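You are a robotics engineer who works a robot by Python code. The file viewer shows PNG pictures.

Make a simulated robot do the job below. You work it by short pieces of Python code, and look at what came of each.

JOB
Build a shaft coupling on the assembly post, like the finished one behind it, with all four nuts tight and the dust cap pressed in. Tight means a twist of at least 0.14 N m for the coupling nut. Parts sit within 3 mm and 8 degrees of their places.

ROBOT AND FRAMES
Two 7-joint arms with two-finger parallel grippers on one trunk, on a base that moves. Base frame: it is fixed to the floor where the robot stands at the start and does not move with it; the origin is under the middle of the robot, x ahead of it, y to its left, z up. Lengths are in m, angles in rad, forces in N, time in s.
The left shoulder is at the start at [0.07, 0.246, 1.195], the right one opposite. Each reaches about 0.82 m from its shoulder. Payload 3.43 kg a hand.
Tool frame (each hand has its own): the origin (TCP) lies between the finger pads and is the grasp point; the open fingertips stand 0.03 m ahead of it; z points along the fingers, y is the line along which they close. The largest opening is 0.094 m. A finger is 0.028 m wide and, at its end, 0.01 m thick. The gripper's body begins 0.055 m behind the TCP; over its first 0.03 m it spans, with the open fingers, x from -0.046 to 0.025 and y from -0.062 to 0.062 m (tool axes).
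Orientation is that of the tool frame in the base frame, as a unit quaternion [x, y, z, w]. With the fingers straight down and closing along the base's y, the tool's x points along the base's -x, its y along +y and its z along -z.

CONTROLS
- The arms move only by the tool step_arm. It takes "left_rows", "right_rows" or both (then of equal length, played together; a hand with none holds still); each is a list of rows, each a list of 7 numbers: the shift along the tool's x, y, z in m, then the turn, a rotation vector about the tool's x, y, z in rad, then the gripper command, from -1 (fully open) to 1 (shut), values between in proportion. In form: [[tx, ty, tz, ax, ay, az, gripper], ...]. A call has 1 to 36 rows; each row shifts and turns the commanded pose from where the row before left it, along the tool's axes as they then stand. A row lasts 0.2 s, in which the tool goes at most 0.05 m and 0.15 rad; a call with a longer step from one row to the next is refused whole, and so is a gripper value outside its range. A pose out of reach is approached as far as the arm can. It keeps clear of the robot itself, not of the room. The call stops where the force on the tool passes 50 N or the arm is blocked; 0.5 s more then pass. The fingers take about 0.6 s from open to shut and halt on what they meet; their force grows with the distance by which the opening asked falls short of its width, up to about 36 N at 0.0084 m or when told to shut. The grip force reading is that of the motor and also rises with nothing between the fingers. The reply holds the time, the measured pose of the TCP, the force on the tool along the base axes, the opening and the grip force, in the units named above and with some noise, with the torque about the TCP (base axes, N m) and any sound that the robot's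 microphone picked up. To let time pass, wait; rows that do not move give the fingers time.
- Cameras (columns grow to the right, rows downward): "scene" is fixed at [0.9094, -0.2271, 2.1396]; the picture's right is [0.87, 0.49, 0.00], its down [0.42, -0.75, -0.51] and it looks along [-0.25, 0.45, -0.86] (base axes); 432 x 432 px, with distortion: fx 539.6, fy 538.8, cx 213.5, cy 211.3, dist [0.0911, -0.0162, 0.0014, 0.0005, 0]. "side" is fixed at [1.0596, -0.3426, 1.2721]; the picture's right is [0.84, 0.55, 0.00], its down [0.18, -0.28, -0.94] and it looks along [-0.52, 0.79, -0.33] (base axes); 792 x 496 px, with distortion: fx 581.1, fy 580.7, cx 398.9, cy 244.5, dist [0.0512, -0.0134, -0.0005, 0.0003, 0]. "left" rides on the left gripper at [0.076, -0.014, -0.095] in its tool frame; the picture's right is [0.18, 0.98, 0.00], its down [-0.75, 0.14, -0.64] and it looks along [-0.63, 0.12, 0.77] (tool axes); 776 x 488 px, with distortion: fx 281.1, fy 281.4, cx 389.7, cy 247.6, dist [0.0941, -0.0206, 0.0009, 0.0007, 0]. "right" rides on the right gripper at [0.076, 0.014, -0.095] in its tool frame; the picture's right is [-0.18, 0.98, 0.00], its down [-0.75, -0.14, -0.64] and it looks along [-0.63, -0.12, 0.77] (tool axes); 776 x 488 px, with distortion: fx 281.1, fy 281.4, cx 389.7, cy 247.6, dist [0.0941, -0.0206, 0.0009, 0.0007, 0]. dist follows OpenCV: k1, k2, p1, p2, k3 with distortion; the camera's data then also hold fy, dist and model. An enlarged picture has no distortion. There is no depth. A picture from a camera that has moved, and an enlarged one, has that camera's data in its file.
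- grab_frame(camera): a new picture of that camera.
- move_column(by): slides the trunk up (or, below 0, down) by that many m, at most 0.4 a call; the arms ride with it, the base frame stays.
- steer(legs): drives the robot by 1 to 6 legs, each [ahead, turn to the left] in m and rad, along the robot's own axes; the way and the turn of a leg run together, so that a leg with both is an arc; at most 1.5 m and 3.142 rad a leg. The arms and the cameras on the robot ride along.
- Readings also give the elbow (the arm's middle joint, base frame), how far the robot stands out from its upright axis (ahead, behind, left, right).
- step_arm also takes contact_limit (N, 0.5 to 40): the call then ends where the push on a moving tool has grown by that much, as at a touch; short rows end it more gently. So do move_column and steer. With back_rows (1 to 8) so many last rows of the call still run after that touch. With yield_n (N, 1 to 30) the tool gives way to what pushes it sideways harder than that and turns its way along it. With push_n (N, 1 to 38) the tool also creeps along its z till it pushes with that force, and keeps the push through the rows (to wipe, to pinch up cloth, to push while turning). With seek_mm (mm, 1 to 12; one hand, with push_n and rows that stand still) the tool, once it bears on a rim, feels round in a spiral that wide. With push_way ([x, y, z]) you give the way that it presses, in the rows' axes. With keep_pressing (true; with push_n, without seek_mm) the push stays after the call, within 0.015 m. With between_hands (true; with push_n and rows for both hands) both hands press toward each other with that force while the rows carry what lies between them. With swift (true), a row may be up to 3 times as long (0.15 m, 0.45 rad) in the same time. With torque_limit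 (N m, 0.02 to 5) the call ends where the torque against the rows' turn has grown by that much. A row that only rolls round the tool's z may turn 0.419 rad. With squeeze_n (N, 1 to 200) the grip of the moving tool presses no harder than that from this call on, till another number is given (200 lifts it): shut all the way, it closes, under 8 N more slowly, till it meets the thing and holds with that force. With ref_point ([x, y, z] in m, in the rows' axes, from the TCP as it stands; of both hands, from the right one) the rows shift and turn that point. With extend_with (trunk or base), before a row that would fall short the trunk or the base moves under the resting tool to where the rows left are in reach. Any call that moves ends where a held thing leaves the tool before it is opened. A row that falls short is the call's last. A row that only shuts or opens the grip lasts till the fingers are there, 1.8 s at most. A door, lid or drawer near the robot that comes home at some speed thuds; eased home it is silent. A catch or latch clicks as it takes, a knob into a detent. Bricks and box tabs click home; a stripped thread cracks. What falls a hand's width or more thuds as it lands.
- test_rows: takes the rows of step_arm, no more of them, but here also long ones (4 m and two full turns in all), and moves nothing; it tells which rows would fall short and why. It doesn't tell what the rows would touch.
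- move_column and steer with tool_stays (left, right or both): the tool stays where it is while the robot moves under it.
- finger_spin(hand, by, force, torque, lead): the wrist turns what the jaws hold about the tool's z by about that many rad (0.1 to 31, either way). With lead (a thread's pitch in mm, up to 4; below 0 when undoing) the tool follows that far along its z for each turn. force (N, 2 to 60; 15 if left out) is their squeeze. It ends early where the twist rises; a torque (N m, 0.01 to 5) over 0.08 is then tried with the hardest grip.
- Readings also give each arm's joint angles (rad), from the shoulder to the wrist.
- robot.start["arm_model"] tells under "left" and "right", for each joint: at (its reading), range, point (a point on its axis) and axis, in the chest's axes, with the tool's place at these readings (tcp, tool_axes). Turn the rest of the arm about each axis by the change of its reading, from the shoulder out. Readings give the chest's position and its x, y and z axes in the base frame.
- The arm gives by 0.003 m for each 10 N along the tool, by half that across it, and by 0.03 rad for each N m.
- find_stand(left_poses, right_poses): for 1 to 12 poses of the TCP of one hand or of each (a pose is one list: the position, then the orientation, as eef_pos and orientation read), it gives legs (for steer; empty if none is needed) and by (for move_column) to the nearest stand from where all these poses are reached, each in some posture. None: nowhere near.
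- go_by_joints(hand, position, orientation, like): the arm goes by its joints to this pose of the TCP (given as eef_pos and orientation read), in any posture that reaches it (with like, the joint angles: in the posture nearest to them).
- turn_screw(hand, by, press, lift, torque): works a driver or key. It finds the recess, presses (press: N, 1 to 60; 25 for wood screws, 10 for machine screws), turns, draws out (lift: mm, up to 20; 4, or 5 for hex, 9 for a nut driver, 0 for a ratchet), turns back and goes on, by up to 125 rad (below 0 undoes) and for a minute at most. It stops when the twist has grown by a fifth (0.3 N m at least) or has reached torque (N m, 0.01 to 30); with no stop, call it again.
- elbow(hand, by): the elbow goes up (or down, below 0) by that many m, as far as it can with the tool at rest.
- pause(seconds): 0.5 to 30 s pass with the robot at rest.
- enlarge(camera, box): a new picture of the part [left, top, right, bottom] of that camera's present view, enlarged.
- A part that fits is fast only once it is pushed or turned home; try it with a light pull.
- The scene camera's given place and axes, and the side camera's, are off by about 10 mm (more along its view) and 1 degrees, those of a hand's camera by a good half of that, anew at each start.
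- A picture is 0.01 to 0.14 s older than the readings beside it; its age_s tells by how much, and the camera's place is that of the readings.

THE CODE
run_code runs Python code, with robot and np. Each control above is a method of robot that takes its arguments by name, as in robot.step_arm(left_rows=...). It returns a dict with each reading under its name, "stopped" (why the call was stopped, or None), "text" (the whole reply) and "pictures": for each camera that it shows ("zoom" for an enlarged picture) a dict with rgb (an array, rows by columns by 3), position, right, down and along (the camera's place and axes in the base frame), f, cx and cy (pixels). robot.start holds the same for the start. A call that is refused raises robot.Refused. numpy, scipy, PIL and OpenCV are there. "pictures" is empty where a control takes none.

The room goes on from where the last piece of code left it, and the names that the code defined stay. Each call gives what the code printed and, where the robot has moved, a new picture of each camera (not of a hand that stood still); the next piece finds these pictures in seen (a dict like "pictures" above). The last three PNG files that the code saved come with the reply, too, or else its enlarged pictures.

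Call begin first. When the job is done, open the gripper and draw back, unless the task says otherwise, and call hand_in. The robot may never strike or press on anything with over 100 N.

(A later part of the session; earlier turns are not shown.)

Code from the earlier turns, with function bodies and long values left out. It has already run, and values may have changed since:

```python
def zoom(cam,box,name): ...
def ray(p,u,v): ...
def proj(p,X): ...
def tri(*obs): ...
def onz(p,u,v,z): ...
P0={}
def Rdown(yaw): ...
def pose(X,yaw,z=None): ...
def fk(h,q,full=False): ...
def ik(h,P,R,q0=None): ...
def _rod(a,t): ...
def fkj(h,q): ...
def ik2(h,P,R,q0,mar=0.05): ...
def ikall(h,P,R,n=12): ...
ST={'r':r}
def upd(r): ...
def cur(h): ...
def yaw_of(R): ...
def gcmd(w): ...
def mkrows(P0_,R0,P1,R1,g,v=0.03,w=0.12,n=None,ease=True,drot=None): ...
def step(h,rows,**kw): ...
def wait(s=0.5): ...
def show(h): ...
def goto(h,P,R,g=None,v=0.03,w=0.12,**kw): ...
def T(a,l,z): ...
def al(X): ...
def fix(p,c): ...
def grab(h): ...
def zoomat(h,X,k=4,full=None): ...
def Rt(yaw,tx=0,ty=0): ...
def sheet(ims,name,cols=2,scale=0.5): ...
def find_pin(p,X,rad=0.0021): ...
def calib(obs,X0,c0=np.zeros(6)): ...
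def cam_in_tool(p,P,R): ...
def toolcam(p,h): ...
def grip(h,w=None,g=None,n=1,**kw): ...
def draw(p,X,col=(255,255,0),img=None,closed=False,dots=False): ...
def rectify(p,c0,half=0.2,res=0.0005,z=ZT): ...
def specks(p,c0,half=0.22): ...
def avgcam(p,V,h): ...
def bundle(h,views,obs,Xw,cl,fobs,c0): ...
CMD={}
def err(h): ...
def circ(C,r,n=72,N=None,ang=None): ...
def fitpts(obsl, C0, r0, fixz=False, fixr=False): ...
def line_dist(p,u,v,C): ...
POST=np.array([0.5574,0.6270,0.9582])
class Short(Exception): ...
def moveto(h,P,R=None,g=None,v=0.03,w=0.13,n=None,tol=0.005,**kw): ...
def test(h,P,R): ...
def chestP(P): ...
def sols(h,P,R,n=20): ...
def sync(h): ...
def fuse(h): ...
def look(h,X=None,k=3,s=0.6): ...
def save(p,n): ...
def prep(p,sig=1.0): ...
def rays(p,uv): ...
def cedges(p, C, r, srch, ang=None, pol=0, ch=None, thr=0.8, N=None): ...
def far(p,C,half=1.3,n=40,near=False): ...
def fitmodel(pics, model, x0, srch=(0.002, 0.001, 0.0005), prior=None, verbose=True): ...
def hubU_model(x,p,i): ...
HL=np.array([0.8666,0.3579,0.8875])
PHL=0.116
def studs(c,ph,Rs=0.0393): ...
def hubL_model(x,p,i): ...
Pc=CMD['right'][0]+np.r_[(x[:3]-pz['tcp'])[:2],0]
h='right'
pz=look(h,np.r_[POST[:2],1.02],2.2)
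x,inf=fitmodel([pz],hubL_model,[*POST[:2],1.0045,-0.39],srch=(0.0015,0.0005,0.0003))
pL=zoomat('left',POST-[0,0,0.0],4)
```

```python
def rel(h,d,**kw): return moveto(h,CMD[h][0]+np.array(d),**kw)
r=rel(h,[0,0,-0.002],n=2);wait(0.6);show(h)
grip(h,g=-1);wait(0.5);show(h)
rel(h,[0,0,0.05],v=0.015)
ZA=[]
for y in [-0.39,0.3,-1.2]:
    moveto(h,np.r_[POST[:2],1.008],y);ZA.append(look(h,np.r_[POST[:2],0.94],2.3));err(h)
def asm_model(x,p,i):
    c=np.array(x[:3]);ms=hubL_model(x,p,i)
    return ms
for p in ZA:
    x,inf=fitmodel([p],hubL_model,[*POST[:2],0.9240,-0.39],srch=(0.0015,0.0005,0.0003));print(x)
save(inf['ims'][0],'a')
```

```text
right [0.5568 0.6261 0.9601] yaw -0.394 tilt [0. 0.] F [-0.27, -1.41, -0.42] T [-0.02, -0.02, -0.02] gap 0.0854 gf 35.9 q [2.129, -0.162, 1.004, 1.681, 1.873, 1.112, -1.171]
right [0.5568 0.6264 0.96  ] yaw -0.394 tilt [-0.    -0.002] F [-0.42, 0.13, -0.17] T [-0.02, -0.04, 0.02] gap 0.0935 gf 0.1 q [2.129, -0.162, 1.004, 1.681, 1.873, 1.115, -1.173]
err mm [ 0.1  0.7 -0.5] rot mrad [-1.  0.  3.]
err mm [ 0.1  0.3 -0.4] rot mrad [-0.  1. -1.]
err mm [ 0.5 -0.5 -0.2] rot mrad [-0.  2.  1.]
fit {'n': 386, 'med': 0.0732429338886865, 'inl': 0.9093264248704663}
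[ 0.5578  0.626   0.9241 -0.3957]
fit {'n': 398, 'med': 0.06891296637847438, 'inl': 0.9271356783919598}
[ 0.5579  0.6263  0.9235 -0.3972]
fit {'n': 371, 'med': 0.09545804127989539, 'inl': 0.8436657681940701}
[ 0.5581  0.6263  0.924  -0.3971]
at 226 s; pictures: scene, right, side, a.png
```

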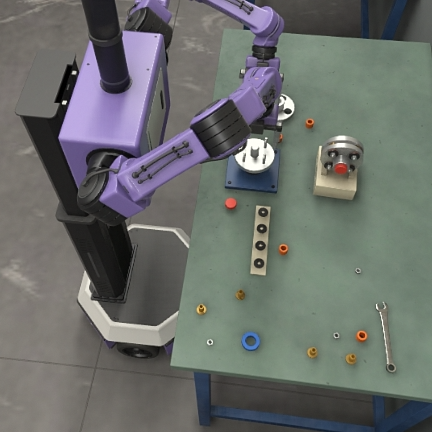

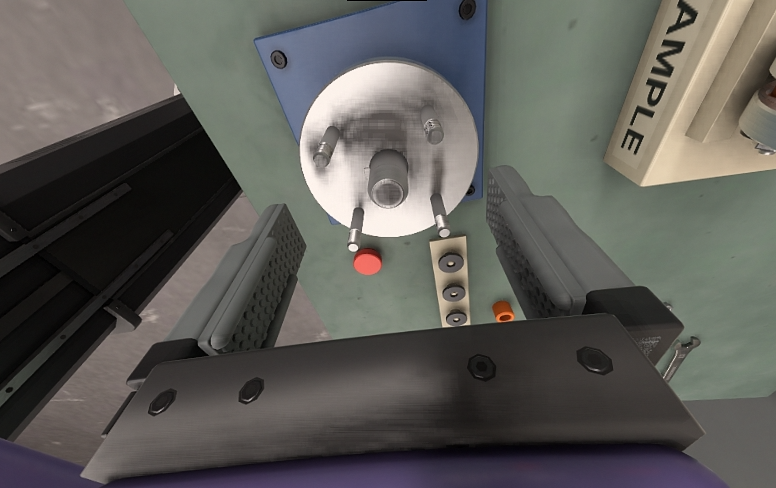

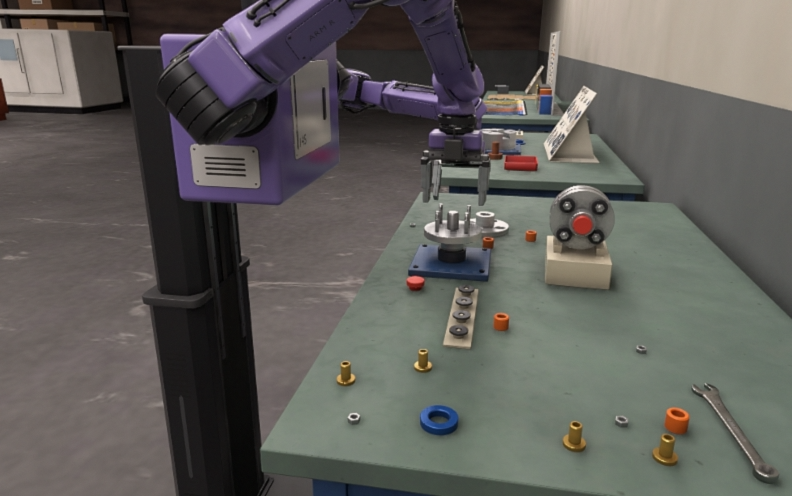

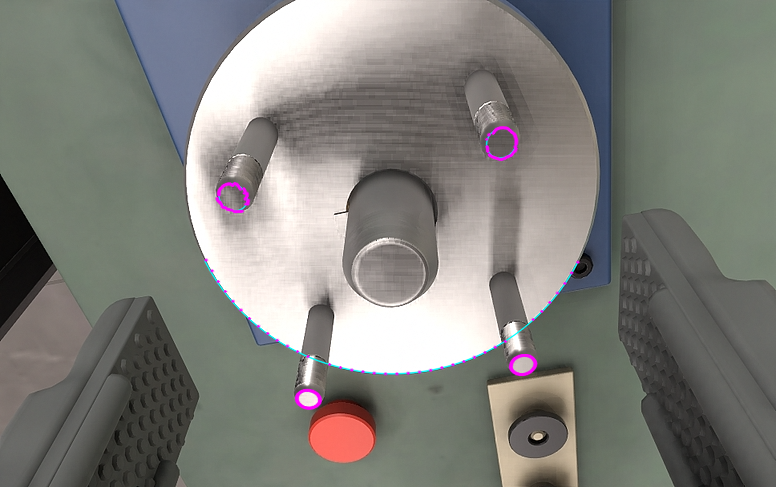

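```python
AC=np.array([0.5578,0.6263,0.9239]);APH=-0.3967
STUD=studs(AC,APH);print(STUD,[al(s) for s in STUD])
moveto(h,np.r_[POST[:2],1.03],-0.6,v=0.02)
moveto(h,T(0.77,0.15,1.03),-0.6)
RG=P0['ring'].copy();RG[2]=0.859
moveto(h,np.r_[RG[:2],0.98],-0.4);fuse(h)
ZR=[]
for y in [-1.9,-0.4]:
    moveto(h,np.r_[RG[:2],0.93],y);ZR.append(look(h,RG,4));err(h)
show(h);save(ZR[0],'a');save(ZR[1],'b')
```

```text
[[0.594  0.6111 0.9239]
 [0.573  0.6625 0.9239]
 [0.5216 0.6415 0.9239]
 [0.5426 0.5901 0.9239]] [array([0.7845, 0.3331, 0.9239]), array([0.785 , 0.3887, 0.9239]), array([0.7294, 0.3892, 0.9239]), array([0.7289, 0.3336, 0.9239])]
err mm [-0.2  0.2  0.1] rot mrad [ 1.  1. -1.]
err mm [-0.   0.3 -0.6] rot mrad [0. 0. 1.]
right [0.7855 0.17   0.9293] yaw -0.399 tilt [0. 0.] F [-0.05, 0.34, -0.08] T [0.0, -0.01, 0.02] gap 0.0935 gf 0.1 q [2.784, 1.004, -0.14, 2.056, 1.604, 1.025, -2.18]
at 241 s; pictures: scene, right, side, a.png, b.png
```

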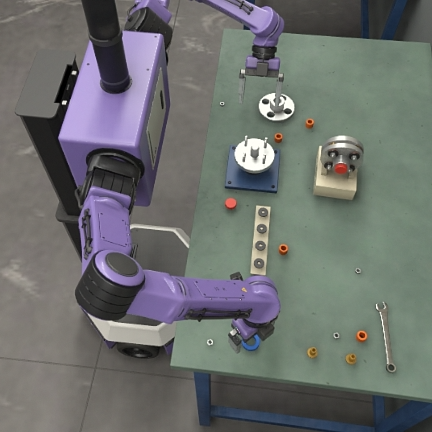

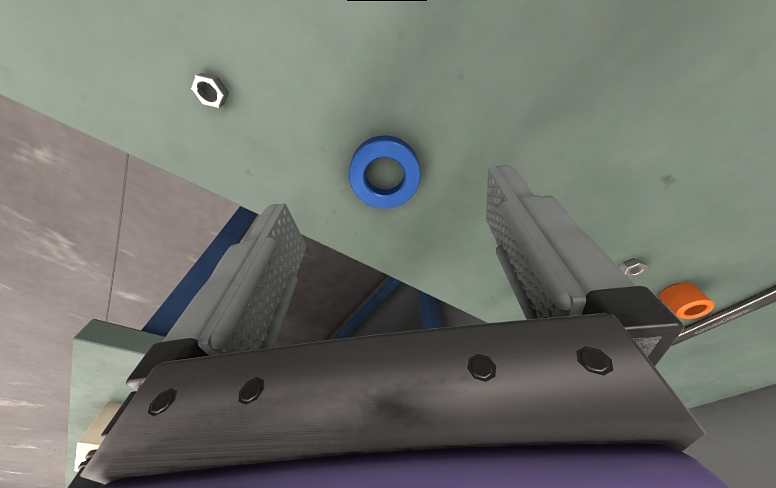

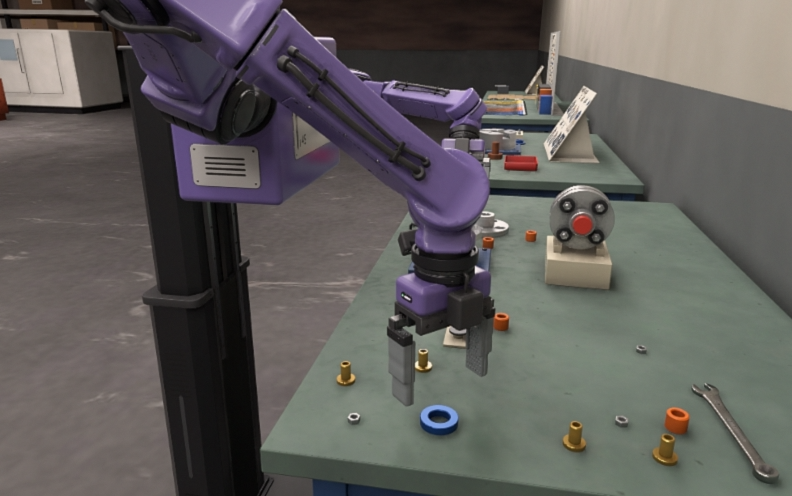

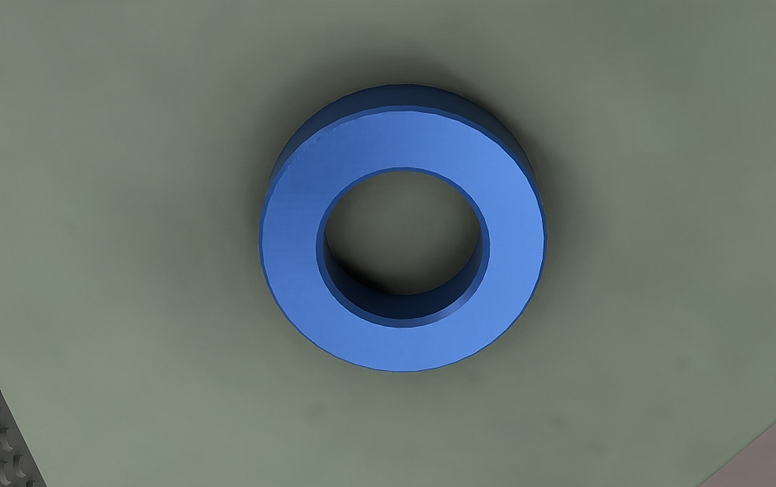

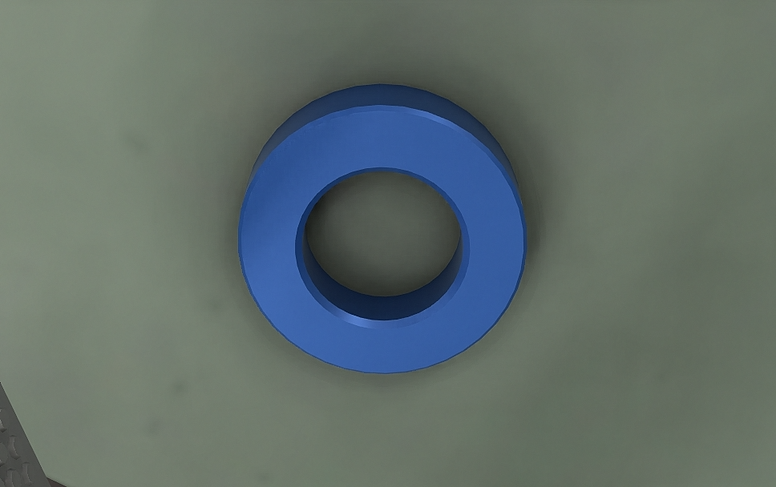

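```python
def tube(c,zb,zt,Ro,Ri,p,ch,inner_far=True,ho=1.3):
    b=np.r_[c[:2],zb];t=np.r_[c[:2],zt]
    ms=[dict(C=t,r=Ro,ang=far(p,t,ho),ch=ch,pol=-1),dict(C=b,r=Ro,ang=far(p,b,ho,near=True),ch=ch,pol=-1)]
    if Ri and inner_far: ms+=[dict(C=t,r=Ri,ang=far(p,t,0.9,20,near=True),ch=ch,pol=1),dict(C=b,r=Ri,ang=far(p,b,0.9,20),ch=ch,pol=1)]
    return ms
BLUE=[0,0.2,-1]
x,inf=fitmodel(ZR,lambda x,p,i:tube(x,x[2],x[3],x[4],x[5],p,BLUE),[*RG[:2],0.850,0.859,0.0225,0.0125],srch=(0.003,0.001,0.0005));print(x);save(inf['ims'][1],'a')
xR=x
```

```text
fit {'n': 201, 'med': 0.04918451850938199, 'inl': 0.6865671641791045}
[0.7856 0.1676 0.8502 0.8587 0.022  0.0124]
at 241 s; pictures: a.png
```

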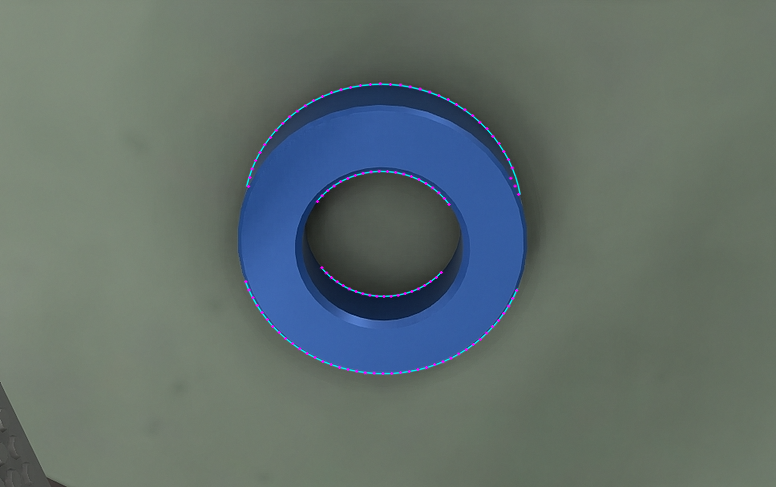

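```python
x,inf=fitmodel(ZR[1:],lambda x,p,i:tube(x,x[2],x[2]+0.0085,0.022,0.0124,p,BLUE),[*xR[:2],0.850],srch=(0.001,0.0005));print(x)
Pc=CMD[h][0].copy();Pc[:2]+=(x[:3]-ZR[1]['tcp'])[:2]
moveto(h,np.r_[Pc[:2],0.89],g=gcmd(0.062),v=0.012);wait(0.5)
r=moveto(h,np.r_[Pc[:2],0.875],v=0.001,contact_limit=3);wait(0.6);show(h)
pz=look(h,RG,4)
x,inf=fitmodel([pz],lambda x,p,i:tube(x,x[2],x[2]+0.0085,0.022,0.0124,p,BLUE),[*xR[:2],0.850],srch=(0.002,0.0005));print(x,pz['Rtool'].inv().apply(x-pz['tcp']))
save(inf['ims'][0],'a')
zoom('side',[385,380,495,450],'b.png')
```

```text
fit {'n': 119, 'med': 0.02021820734343996, 'inl': 0.9747899159663865}
[0.7855 0.1676 0.8504]
STOP: stopped in row 5 (right hand): the force on the tool changed by as much as was asked; the commanded pose now lies on the row's line, as far along as the tool got
right [0.7869 0.1666 0.8898] yaw -0.399 tilt [0.002 0.002] F [0.12, 0.45, 0.99] T [0.04, -0.01, -0.02] gap 0.062 gf 0.0 q [2.625, 1.042, -0.08, 2.016, 1.541, 0.944, -2.114]
Traceback (most recent call last):
  File "code37", line 7, in <module>
    x,inf=fitmodel([pz],lambda x,p,i:tube(x,x[2],x[2]+0.0085,0.022,0.0124,p,BLUE),[*xR[:2],0.850],srch=(0.002,0.0005));print(x,pz['Rtool'].inv().apply(x-pz['tcp']))
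          ~~~~~~~~^^^^^^^^^^^^^^^^^^^^^^^^^^^^^^^^^^^^^^^^^^^^^^^^^^^^^^^^^^^^^^^^^^^^^^^^^^^^^^^^^^^^^^^^^^^^^^^^^^^^
  File "code28", line 46, in fitmodel
    s=least_squares(f,x,loss='cauchy',f_scale=max(0.08,sr*250),x_scale=0.001);x=s.x
  File "code28", line 45, in f
    return np.concatenate(out)
           ~~~~~~~~~~~~~~^^^^^
ValueError: need at least one array to concatenate
at 246 s; pictures: scene, right, side, 442_zoom.png
```

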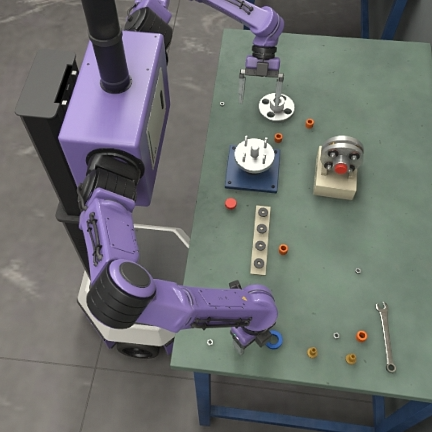

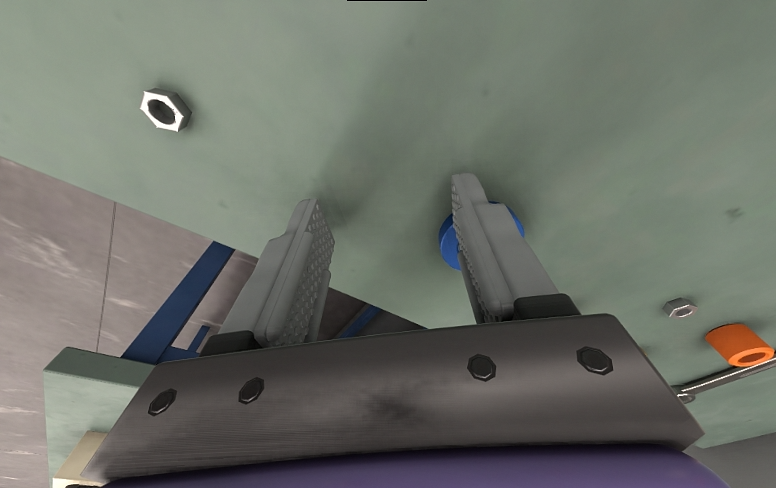

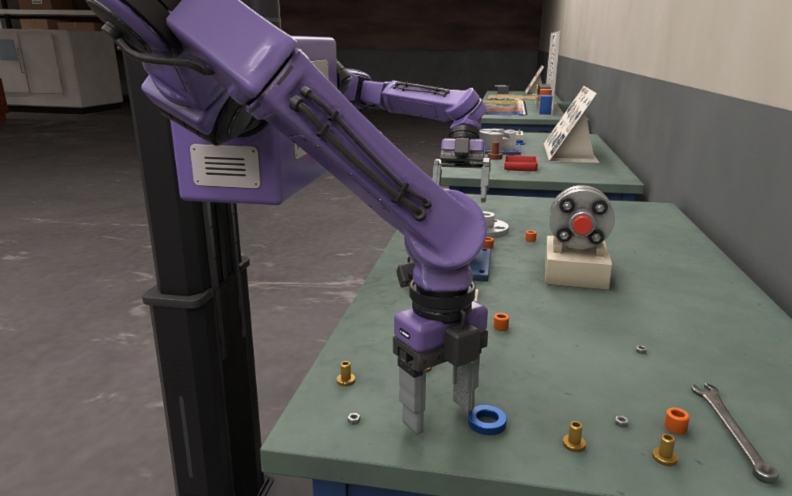

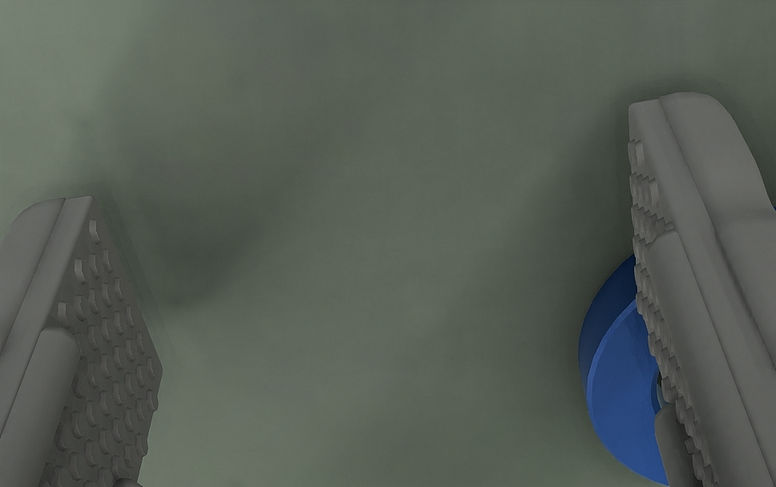

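```python
print(r['text']);print(Pc)
LOG=[]
def upd(r):
    if 'right_eef_pos' in r: ST['r']=r
    LOG.append(r['text'])
    keys=('time_s','left_','right_','trunk travel','robot x','stands out','chest ','right joints allow','left joints allow')
    ex=[l for l in r['text'].split('\n') if l and not l.startswith(keys) and l!=r.get('stopped')]
    if ex: print('NOTE:',ex)
    return r
rel(h,[0,0,0.01],v=0.002);show(h)
rel(h,[0,0,0.03],v=0.005);show(h)
pf=look(h);
Xr=onz(pf,*[0,0],0.859)
save(zoomat(h,np.array([0.83,0.195,0.855]),3),'a')
```

```text
time_s: 245.0
left_eef_pos: [0.4833, 0.7987, 0.9645]
left_orientation: [0.529, 0.796, -0.162, 0.245]
left_force: [0.5, 0.1, 0.0]
left_wrist_torque: [0.0, 0.0, -0.01]
left_finger_gap: 0.0941
left_grip_force: 0.0
left_joint angles: [2.335, 1.758, 0.634, 2.19, -0.812, -1.463, -0.761]
left_elbow: [0.1061, 0.9036, 1.1542]
right_eef_pos: [0.7869, 0.1666, 0.8897]
right_orientation: [0.199, 0.98, 0.002, 0.001]
right_force: [0.4, -0.1, 0.9]
right_wrist_torque: [0.02, 0.02, 0.0]
right_finger_gap: 0.062
right_grip_force: 0.0
right_joint angles: [2.628, 1.044, -0.084, 2.018, 1.538, 0.941, -2.11]
right_elbow: [0.6037, -0.0053, 1.3025]
right joints allow a turn about the tool's z of: [5.236, -0.873]
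trunk travel left (down, up): [-0.775, 0.065]
robot x, y, heading: [0.2565, 0.3863, 0.396]
stands out: [0.453, 0.272, 0.605, 0.574]
chest position: [0.259, 0.3895, 1.1954]
chest axes: [[0.9215, 0.3885, 0.0001], [-0.3885, 0.9215, -0.0001], [-0.0002, 0.0, 1.0]]
stopped in row 5 (right hand): the force on the tool changed by as much as was asked; the commanded pose now lies on the row's line, as far along as the tool got
[0.7853 0.1672 0.9299]
right [0.7861 0.1678 0.9   ] yaw -0.399 tilt [0.002 0.002] F [0.2, -0.7, -0.1] T [-0.02, -0.03, -0.01] gap 0.062 gf 0.0 q [2.674, 1.035, -0.103, 2.032, 1.553, 0.965, -2.129]
right [0.7853 0.167  0.929 ] yaw -0.399 tilt [0.002 0.002] F [-0.3, 0.4, 0.2] T [-0.02, 0.06, -0.01] gap 0.062 gf 0.2 q [2.796, 1.014, -0.152, 2.056, 1.595, 1.028, -2.183]
at 251 s; pictures: scene, right, side, a.png
```

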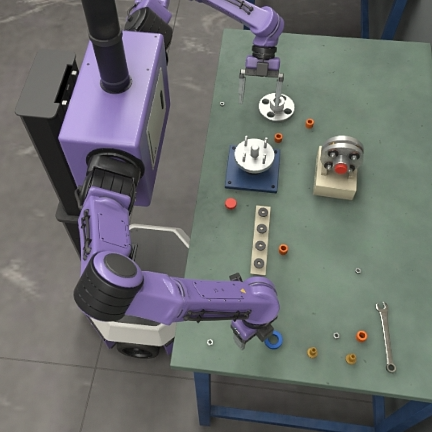

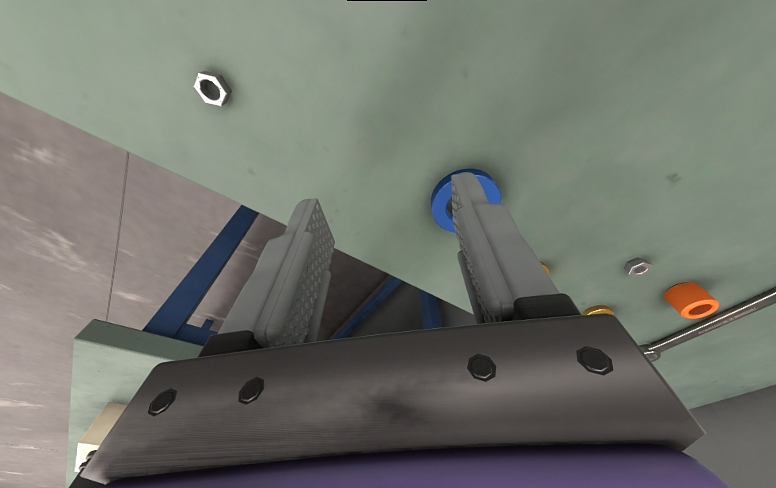

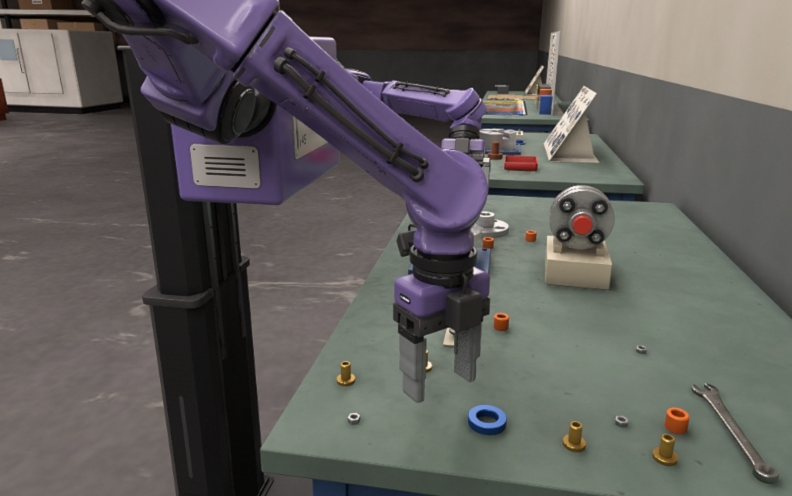

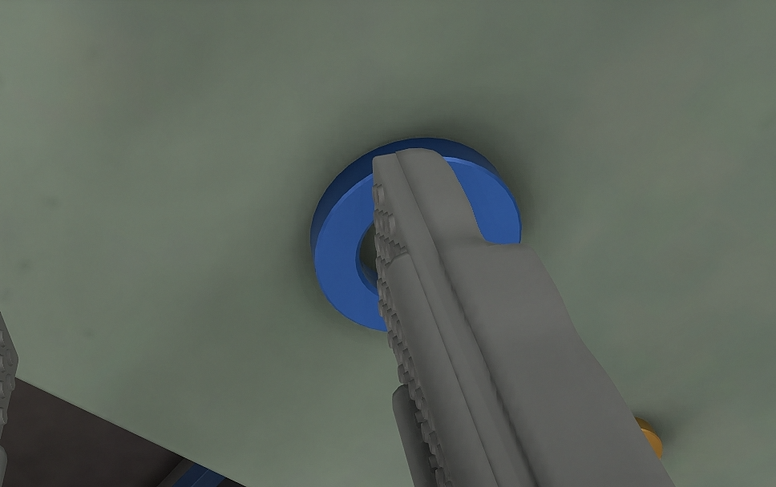

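```python
RG=onz(pf,466,202,0.859);print(RG)
moveto(h,np.r_[RG[:2],0.93],g=gcmd(0.066))
pz=look(h,RG,4)
ringm=lambda x,p,i:tube(x,x[2],x[2]+0.0085,0.022,0.0124,p,BLUE)
x,inf=fitmodel([pz],ringm,[*RG[:2],0.850],srch=(0.003,0.001,0.0005));print(x)
Pc=CMD[h][0].copy();Pc[:2]+=(x[:3]-pz['tcp'])[:2]
moveto(h,np.r_[Pc[:2],0.895],v=0.006,contact_limit=4)
pz=look(h,RG,4);x,inf=fitmodel([pz],ringm,x,srch=(0.002,0.001,0.0005));print(x,pz['Rtool'].inv().apply(x-pz['tcp']));save(inf['ims'][0],'a')
```

```text
[0.8291 0.199  0.859 ]
fit {'n': 120, 'med': 0.0214389691526257, 'inl': 0.9833333333333333}
[0.8321 0.198  0.8505]
fit {'n': 120, 'med': 0.029211850754825436, 'inl': 0.9833333333333333}
[0.832  0.1982 0.8502] [-0.0001  0.0005  0.0441]
at 256 s; pictures: scene, right, side, a.png
```

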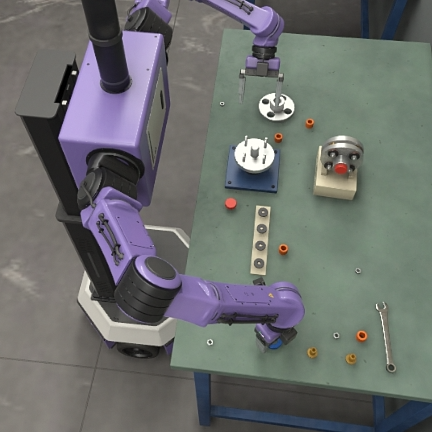

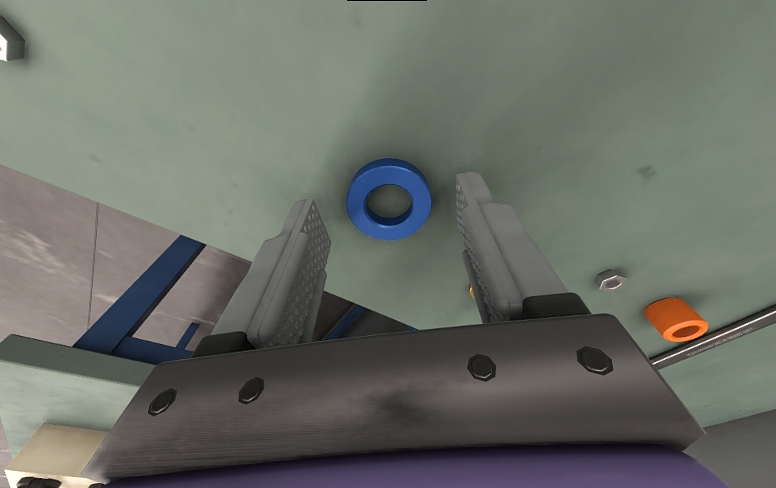

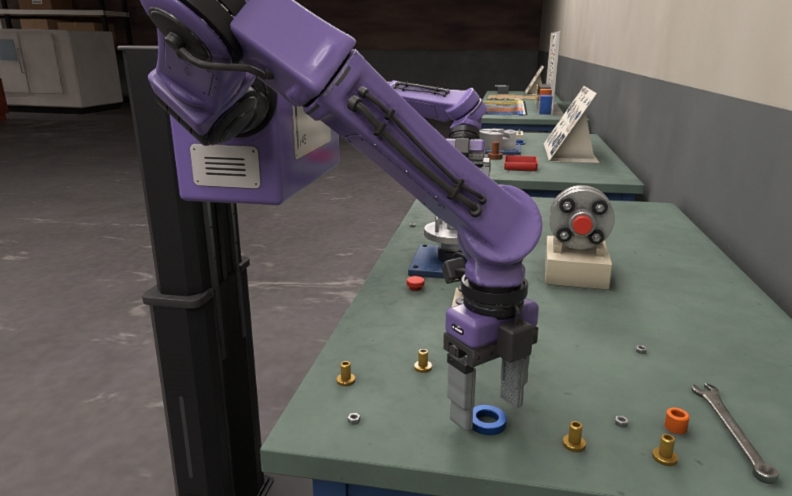

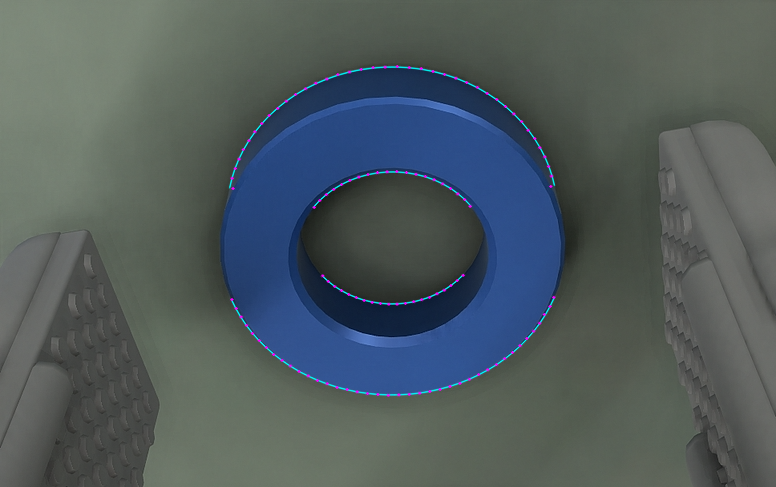

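```python
def tl(p,X): return p['Rtool'].inv().apply(np.array(X)-p['tcp'])
Pk=CMD[h][0].copy()
r=moveto(h,np.r_[Pk[:2],0.876],v=0.001,contact_limit=3);wait(0.6);show(h)
pz=look(h,RG,4);x,inf=fitmodel([pz],ringm,x,srch=(0.002,0.001,0.0005));print(x,tl(pz,x)*1000,pz['tcp'])
if inf['inl']>0.8 and np.hypot(*tl(pz,x)[:2])<0.003:
    rel(h,[0,0,0.0018],n=1);grip(h,g=1,squeeze_n=20);wait(0.5);show(h)
    rel(h,[0,0,0.03],v=0.008)
    pz=look(h,RG+[0,0,0.03],4);x,inf=fitmodel([pz],ringm,x+[0,0,0.03],srch=(0.002,0.001,0.0005));print(x,tl(pz,x)*1000);save(inf['ims'][0],'a');show(h)
```

```text
STOP: stopped in row 19 (right hand): the force on the tool changed by as much as was asked; the commanded pose now lies on the row's line, as far along as the tool got
right [0.8312 0.1971 0.8805] yaw -0.399 tilt [ 0.002 -0.   ] F [0.06, 0.16, 0.27] T [-0.01, -0.03, -0.04] gap 0.0662 gf 0.1 q [2.33, 0.958, 0.194, 1.822, 1.644, 0.956, -2.157]
fit {'n': 119, 'med': 0.03236402066840102, 'inl': 1.0}
[0.8315 0.1979 0.8509] [ 0.09    0.5152 29.4552] [0.8314 0.1974 0.8803]
right [0.8318 0.1982 0.8813] yaw -0.399 tilt [0.    0.002] F [0.08, 0.17, -0.03] T [-0.02, 0.01, 0.01] gap 0.043 gf 18.0 q [2.334, 0.958, 0.195, 1.822, 1.646, 0.96, -2.161]
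fit {'n': 117, 'med': 0.03672716140899063, 'inl': 0.9487179487179487}
[0.8315 0.1978 0.8808] [ 0.3326 -0.089  30.6999]
right [0.8325 0.1971 0.9109] yaw -0.399 tilt [0.    0.002] F [-0.36, -0.04, -0.4] T [-0.01, 0.02, -0.06] gap 0.043 gf 17.5 q [2.45, 0.972, 0.159, 1.857, 1.646, 1.037, -2.197]
at 266 s; pictures: scene, right, side, a.png
```

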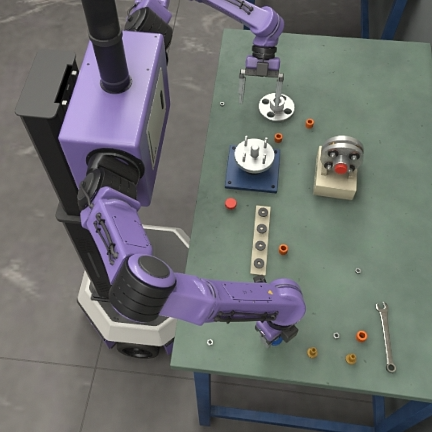

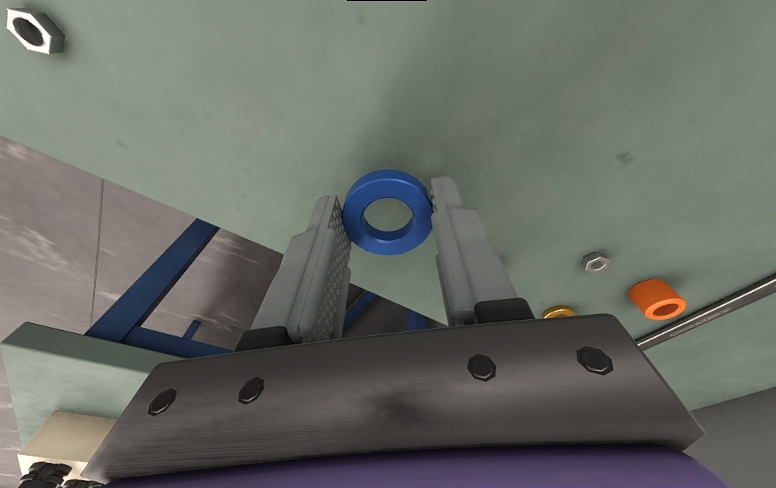

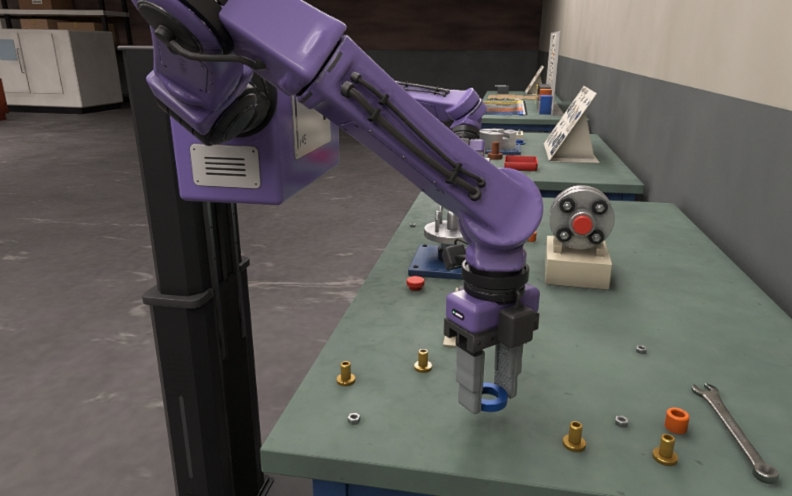

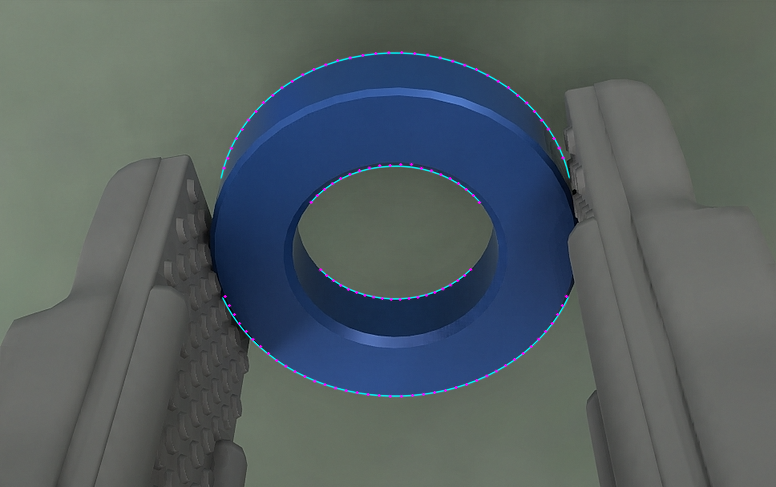

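```python
ZT=0.850
ringT=tl(pz,x)
def travel(h,P,R,zc=1.03,v=0.03):
    P0_,R0=CMD[h];P=np.array(P,float)
    if P0_[2]<zc-0.002: moveto(h,np.r_[P0_[:2],zc],v=0.02)
    moveto(h,np.r_[P[:2],max(zc,P[2])],R,v=v)
    if P[2]<zc-0.002: wait(0.5);fuse(h);moveto(h,P,v=0.015)
moveto(h,np.r_[CMD[h][0][:2],1.03]);moveto(h,T(0.79,0.15,1.03),0.1)
travel(h,np.r_[AC[:2],1.002],0.389)
pz=look(h,AC+[0,0,0.03],2.3);err(h)
xa,inf=fitmodel([pz],hubL_model,[*AC,APH],srch=(0.0015,0.0005,0.0003));print(xa,tl(pz,xa[:3])*1000)
x,inf2=fitmodel([pz],lambda x,p,i:ringm(x,p,i)[:3],pz['tcp']+pz['Rtool'].apply(ringT),srch=(0.001,0.0005));print(x,tl(pz,x)*1000,(xa[:3]-x)*1000)
save(inf['ims'][0],'a')
```

```text
err mm [0.  1.8 1. ] rot mrad [ 1.  1. -0.]
fit {'n': 249, 'med': 0.06480134321107389, 'inl': 0.7951807228915663}
[ 0.5582  0.6266  0.9238 -0.3955] [ 0.1524 -1.7813 79.3156]
fit {'n': 99, 'med': 0.055973702343649345, 'inl': 0.8282828282828283}
[0.5576 0.628  0.9722] [ 0.2454 -0.1002 30.913 ] [  0.5778  -1.3924 -48.4084]
at 275 s; pictures: scene, right, side, a.png
```

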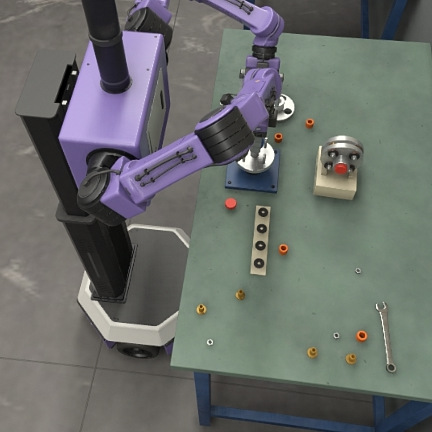

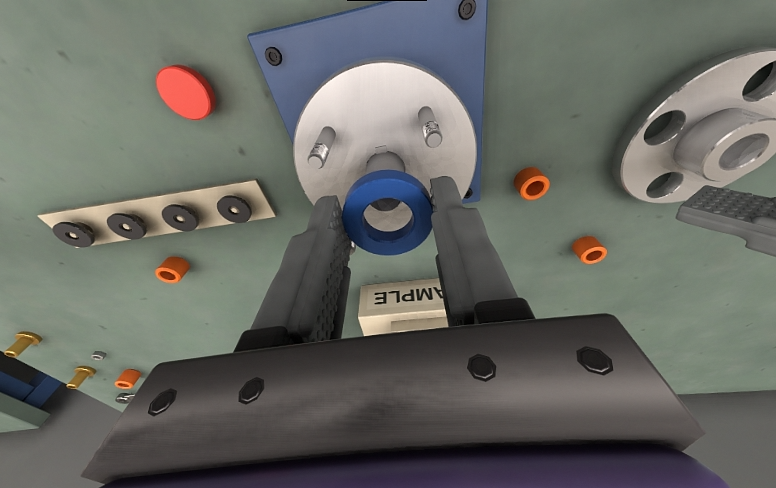

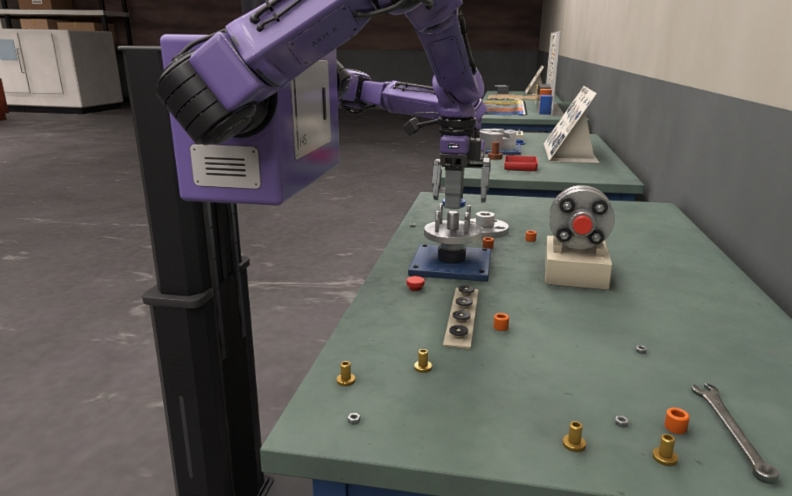

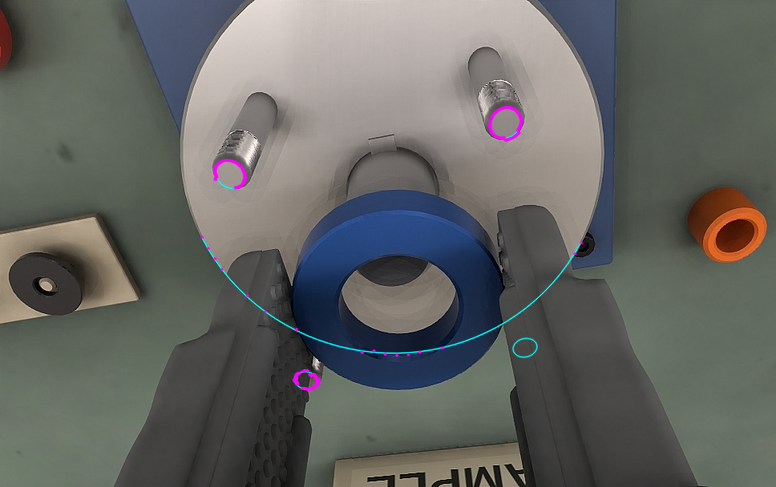

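```python
rel(h,np.r_[(xa[:3]-x)[:2],0],n=2)
Pk=CMD[h][0].copy()
r=moveto(h,np.r_[Pk[:2],0.962],v=0.004,contact_limit=4);show(h)
if not r['stopped']:
    r=moveto(h,np.r_[Pk[:2],0.951],v=0.001,contact_limit=4);wait(0.5);show(h)
save(zoomat(h,AC,3),'a')
```

```text
right [0.5583 0.6268 0.963 ] yaw 0.389 tilt [-0.004  0.001] F [0.7, -0.2, 0.7] T [-0.01, 0.02, 0.0] gap 0.043 gf 17.6 q [2.155, -0.164, 0.99, 1.689, 1.916, 1.091, -1.97]
STOP: stopped in row 10 (right hand): the force on the tool changed by as much as was asked; the commanded pose now lies on the row's line, as far along as the tool got
right [0.5579 0.6252 0.9564] yaw 0.389 tilt [-0.002  0.002] F [0.36, -0.14, 0.46] T [-0.03, -0.04, 0.01] gap 0.043 gf 18.2 q [2.145, -0.171, 0.984, 1.686, 1.908, 1.082, -1.962]
at 282 s; pictures: scene, right, side, a.png
```

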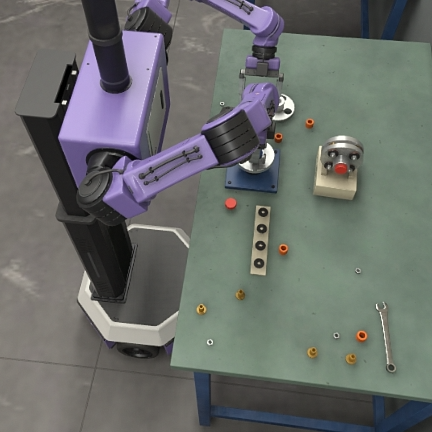

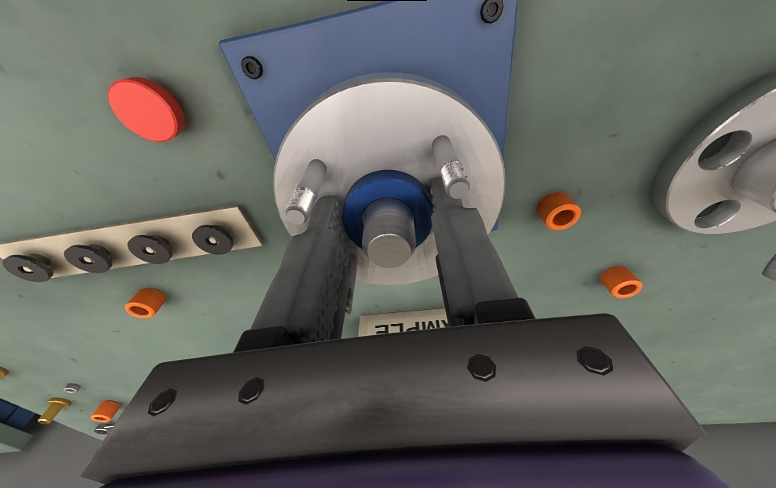

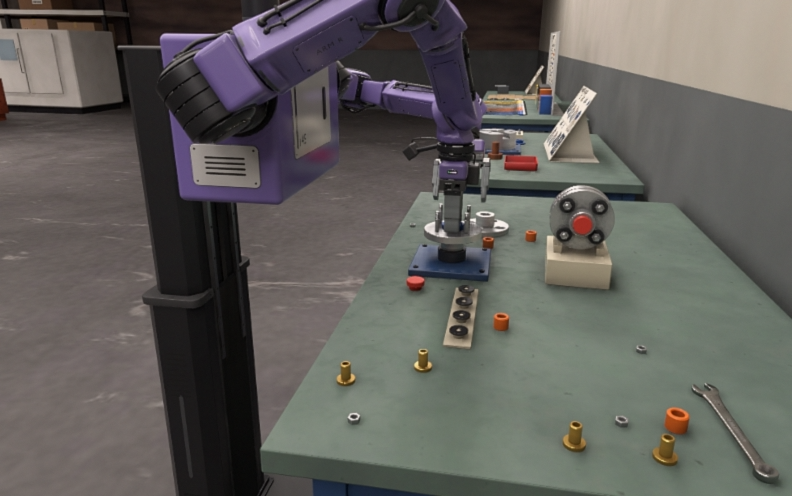

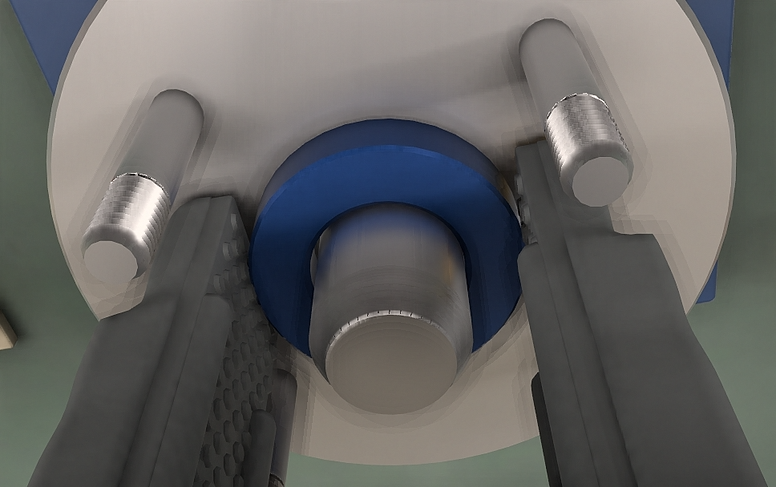

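```python
grip(h,0.056);wait(0.4)
rel(h,[0,0,0.07],v=0.015)
zoom('side',[415,195,490,255],'c.png')
S2=P0['sl2'].copy()
moveto(h,T(0.77,0.15,1.03),-0.3,g=gcmd(0.05))
travel(h,np.r_[S2[:2],0.935],-1.9,zc=1.0)
ZS=[look(h,S2-[0,0,0.012],6)];err(h)
moveto(h,np.r_[S2[:2],0.935],-0.4);ZS.append(look(h,S2-[0,0,0.012],6));err(h)
save(ZS[0],'a');save(ZS[1],'b')
```

```text
Traceback (most recent call last):
  File "code43", line 2, in <module>
    grip(h,0.056);wait(0.4)
                  ~~~~^^^^^
  File "code12", line 29, in wait
    def wait(s=0.5): return upd(robot.pause(seconds=s))
                                ~~~~~~~~~~~^^^^^^^^^^^
Refused: 0.4 is not a number from 0.5 to 30
at 283 s; pictures: scene, right, side
```

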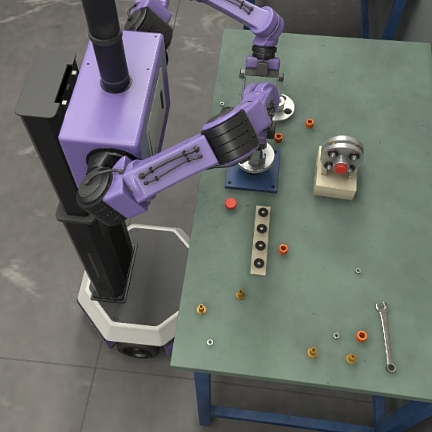

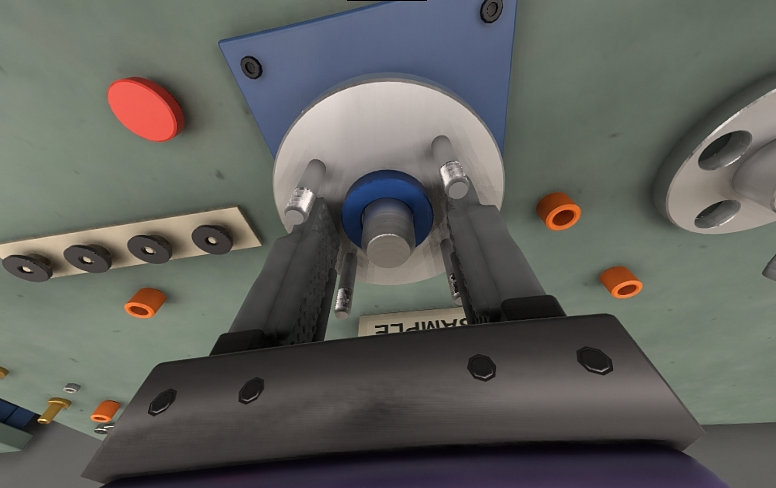

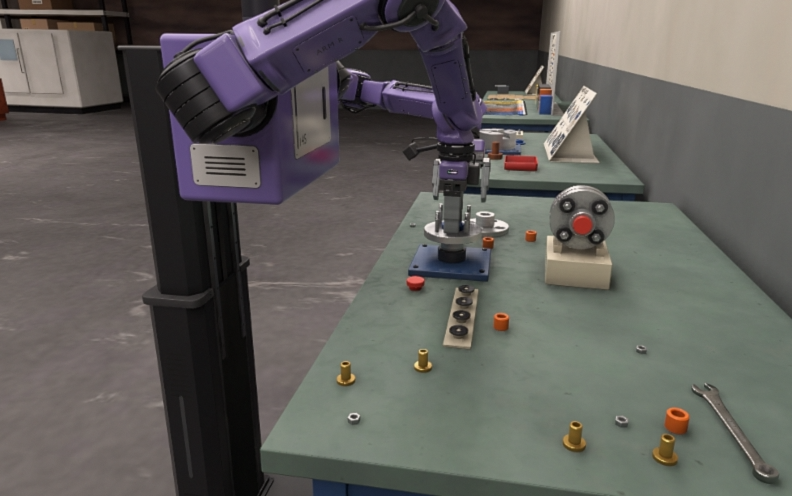

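```python
def wait(s=0.5): return upd(robot.pause(seconds=max(0.5,s)))
rel(h,[0,0,0.07],v=0.015)
zoom('side',[415,195,490,255],'c.png')
S2=P0['sl2'].copy()
moveto(h,T(0.77,0.15,1.03),-0.3,g=gcmd(0.05))
travel(h,np.r_[S2[:2],0.935],-1.9,zc=1.0)
ZS=[look(h,S2-[0,0,0.012],6)];err(h)
moveto(h,np.r_[S2[:2],0.935],-0.4);ZS.append(look(h,S2-[0,0,0.012],6));err(h)
save(ZS[0],'a');save(ZS[1],'b')
```

```text
err mm [ 1.4  1.1 -0.3] rot mrad [-1. -0.  1.]
err mm [0.2 0.4 0.4] rot mrad [-1.  0. -1.]
at 297 s; pictures: scene, right, side, c.png, a.png, b.png
```

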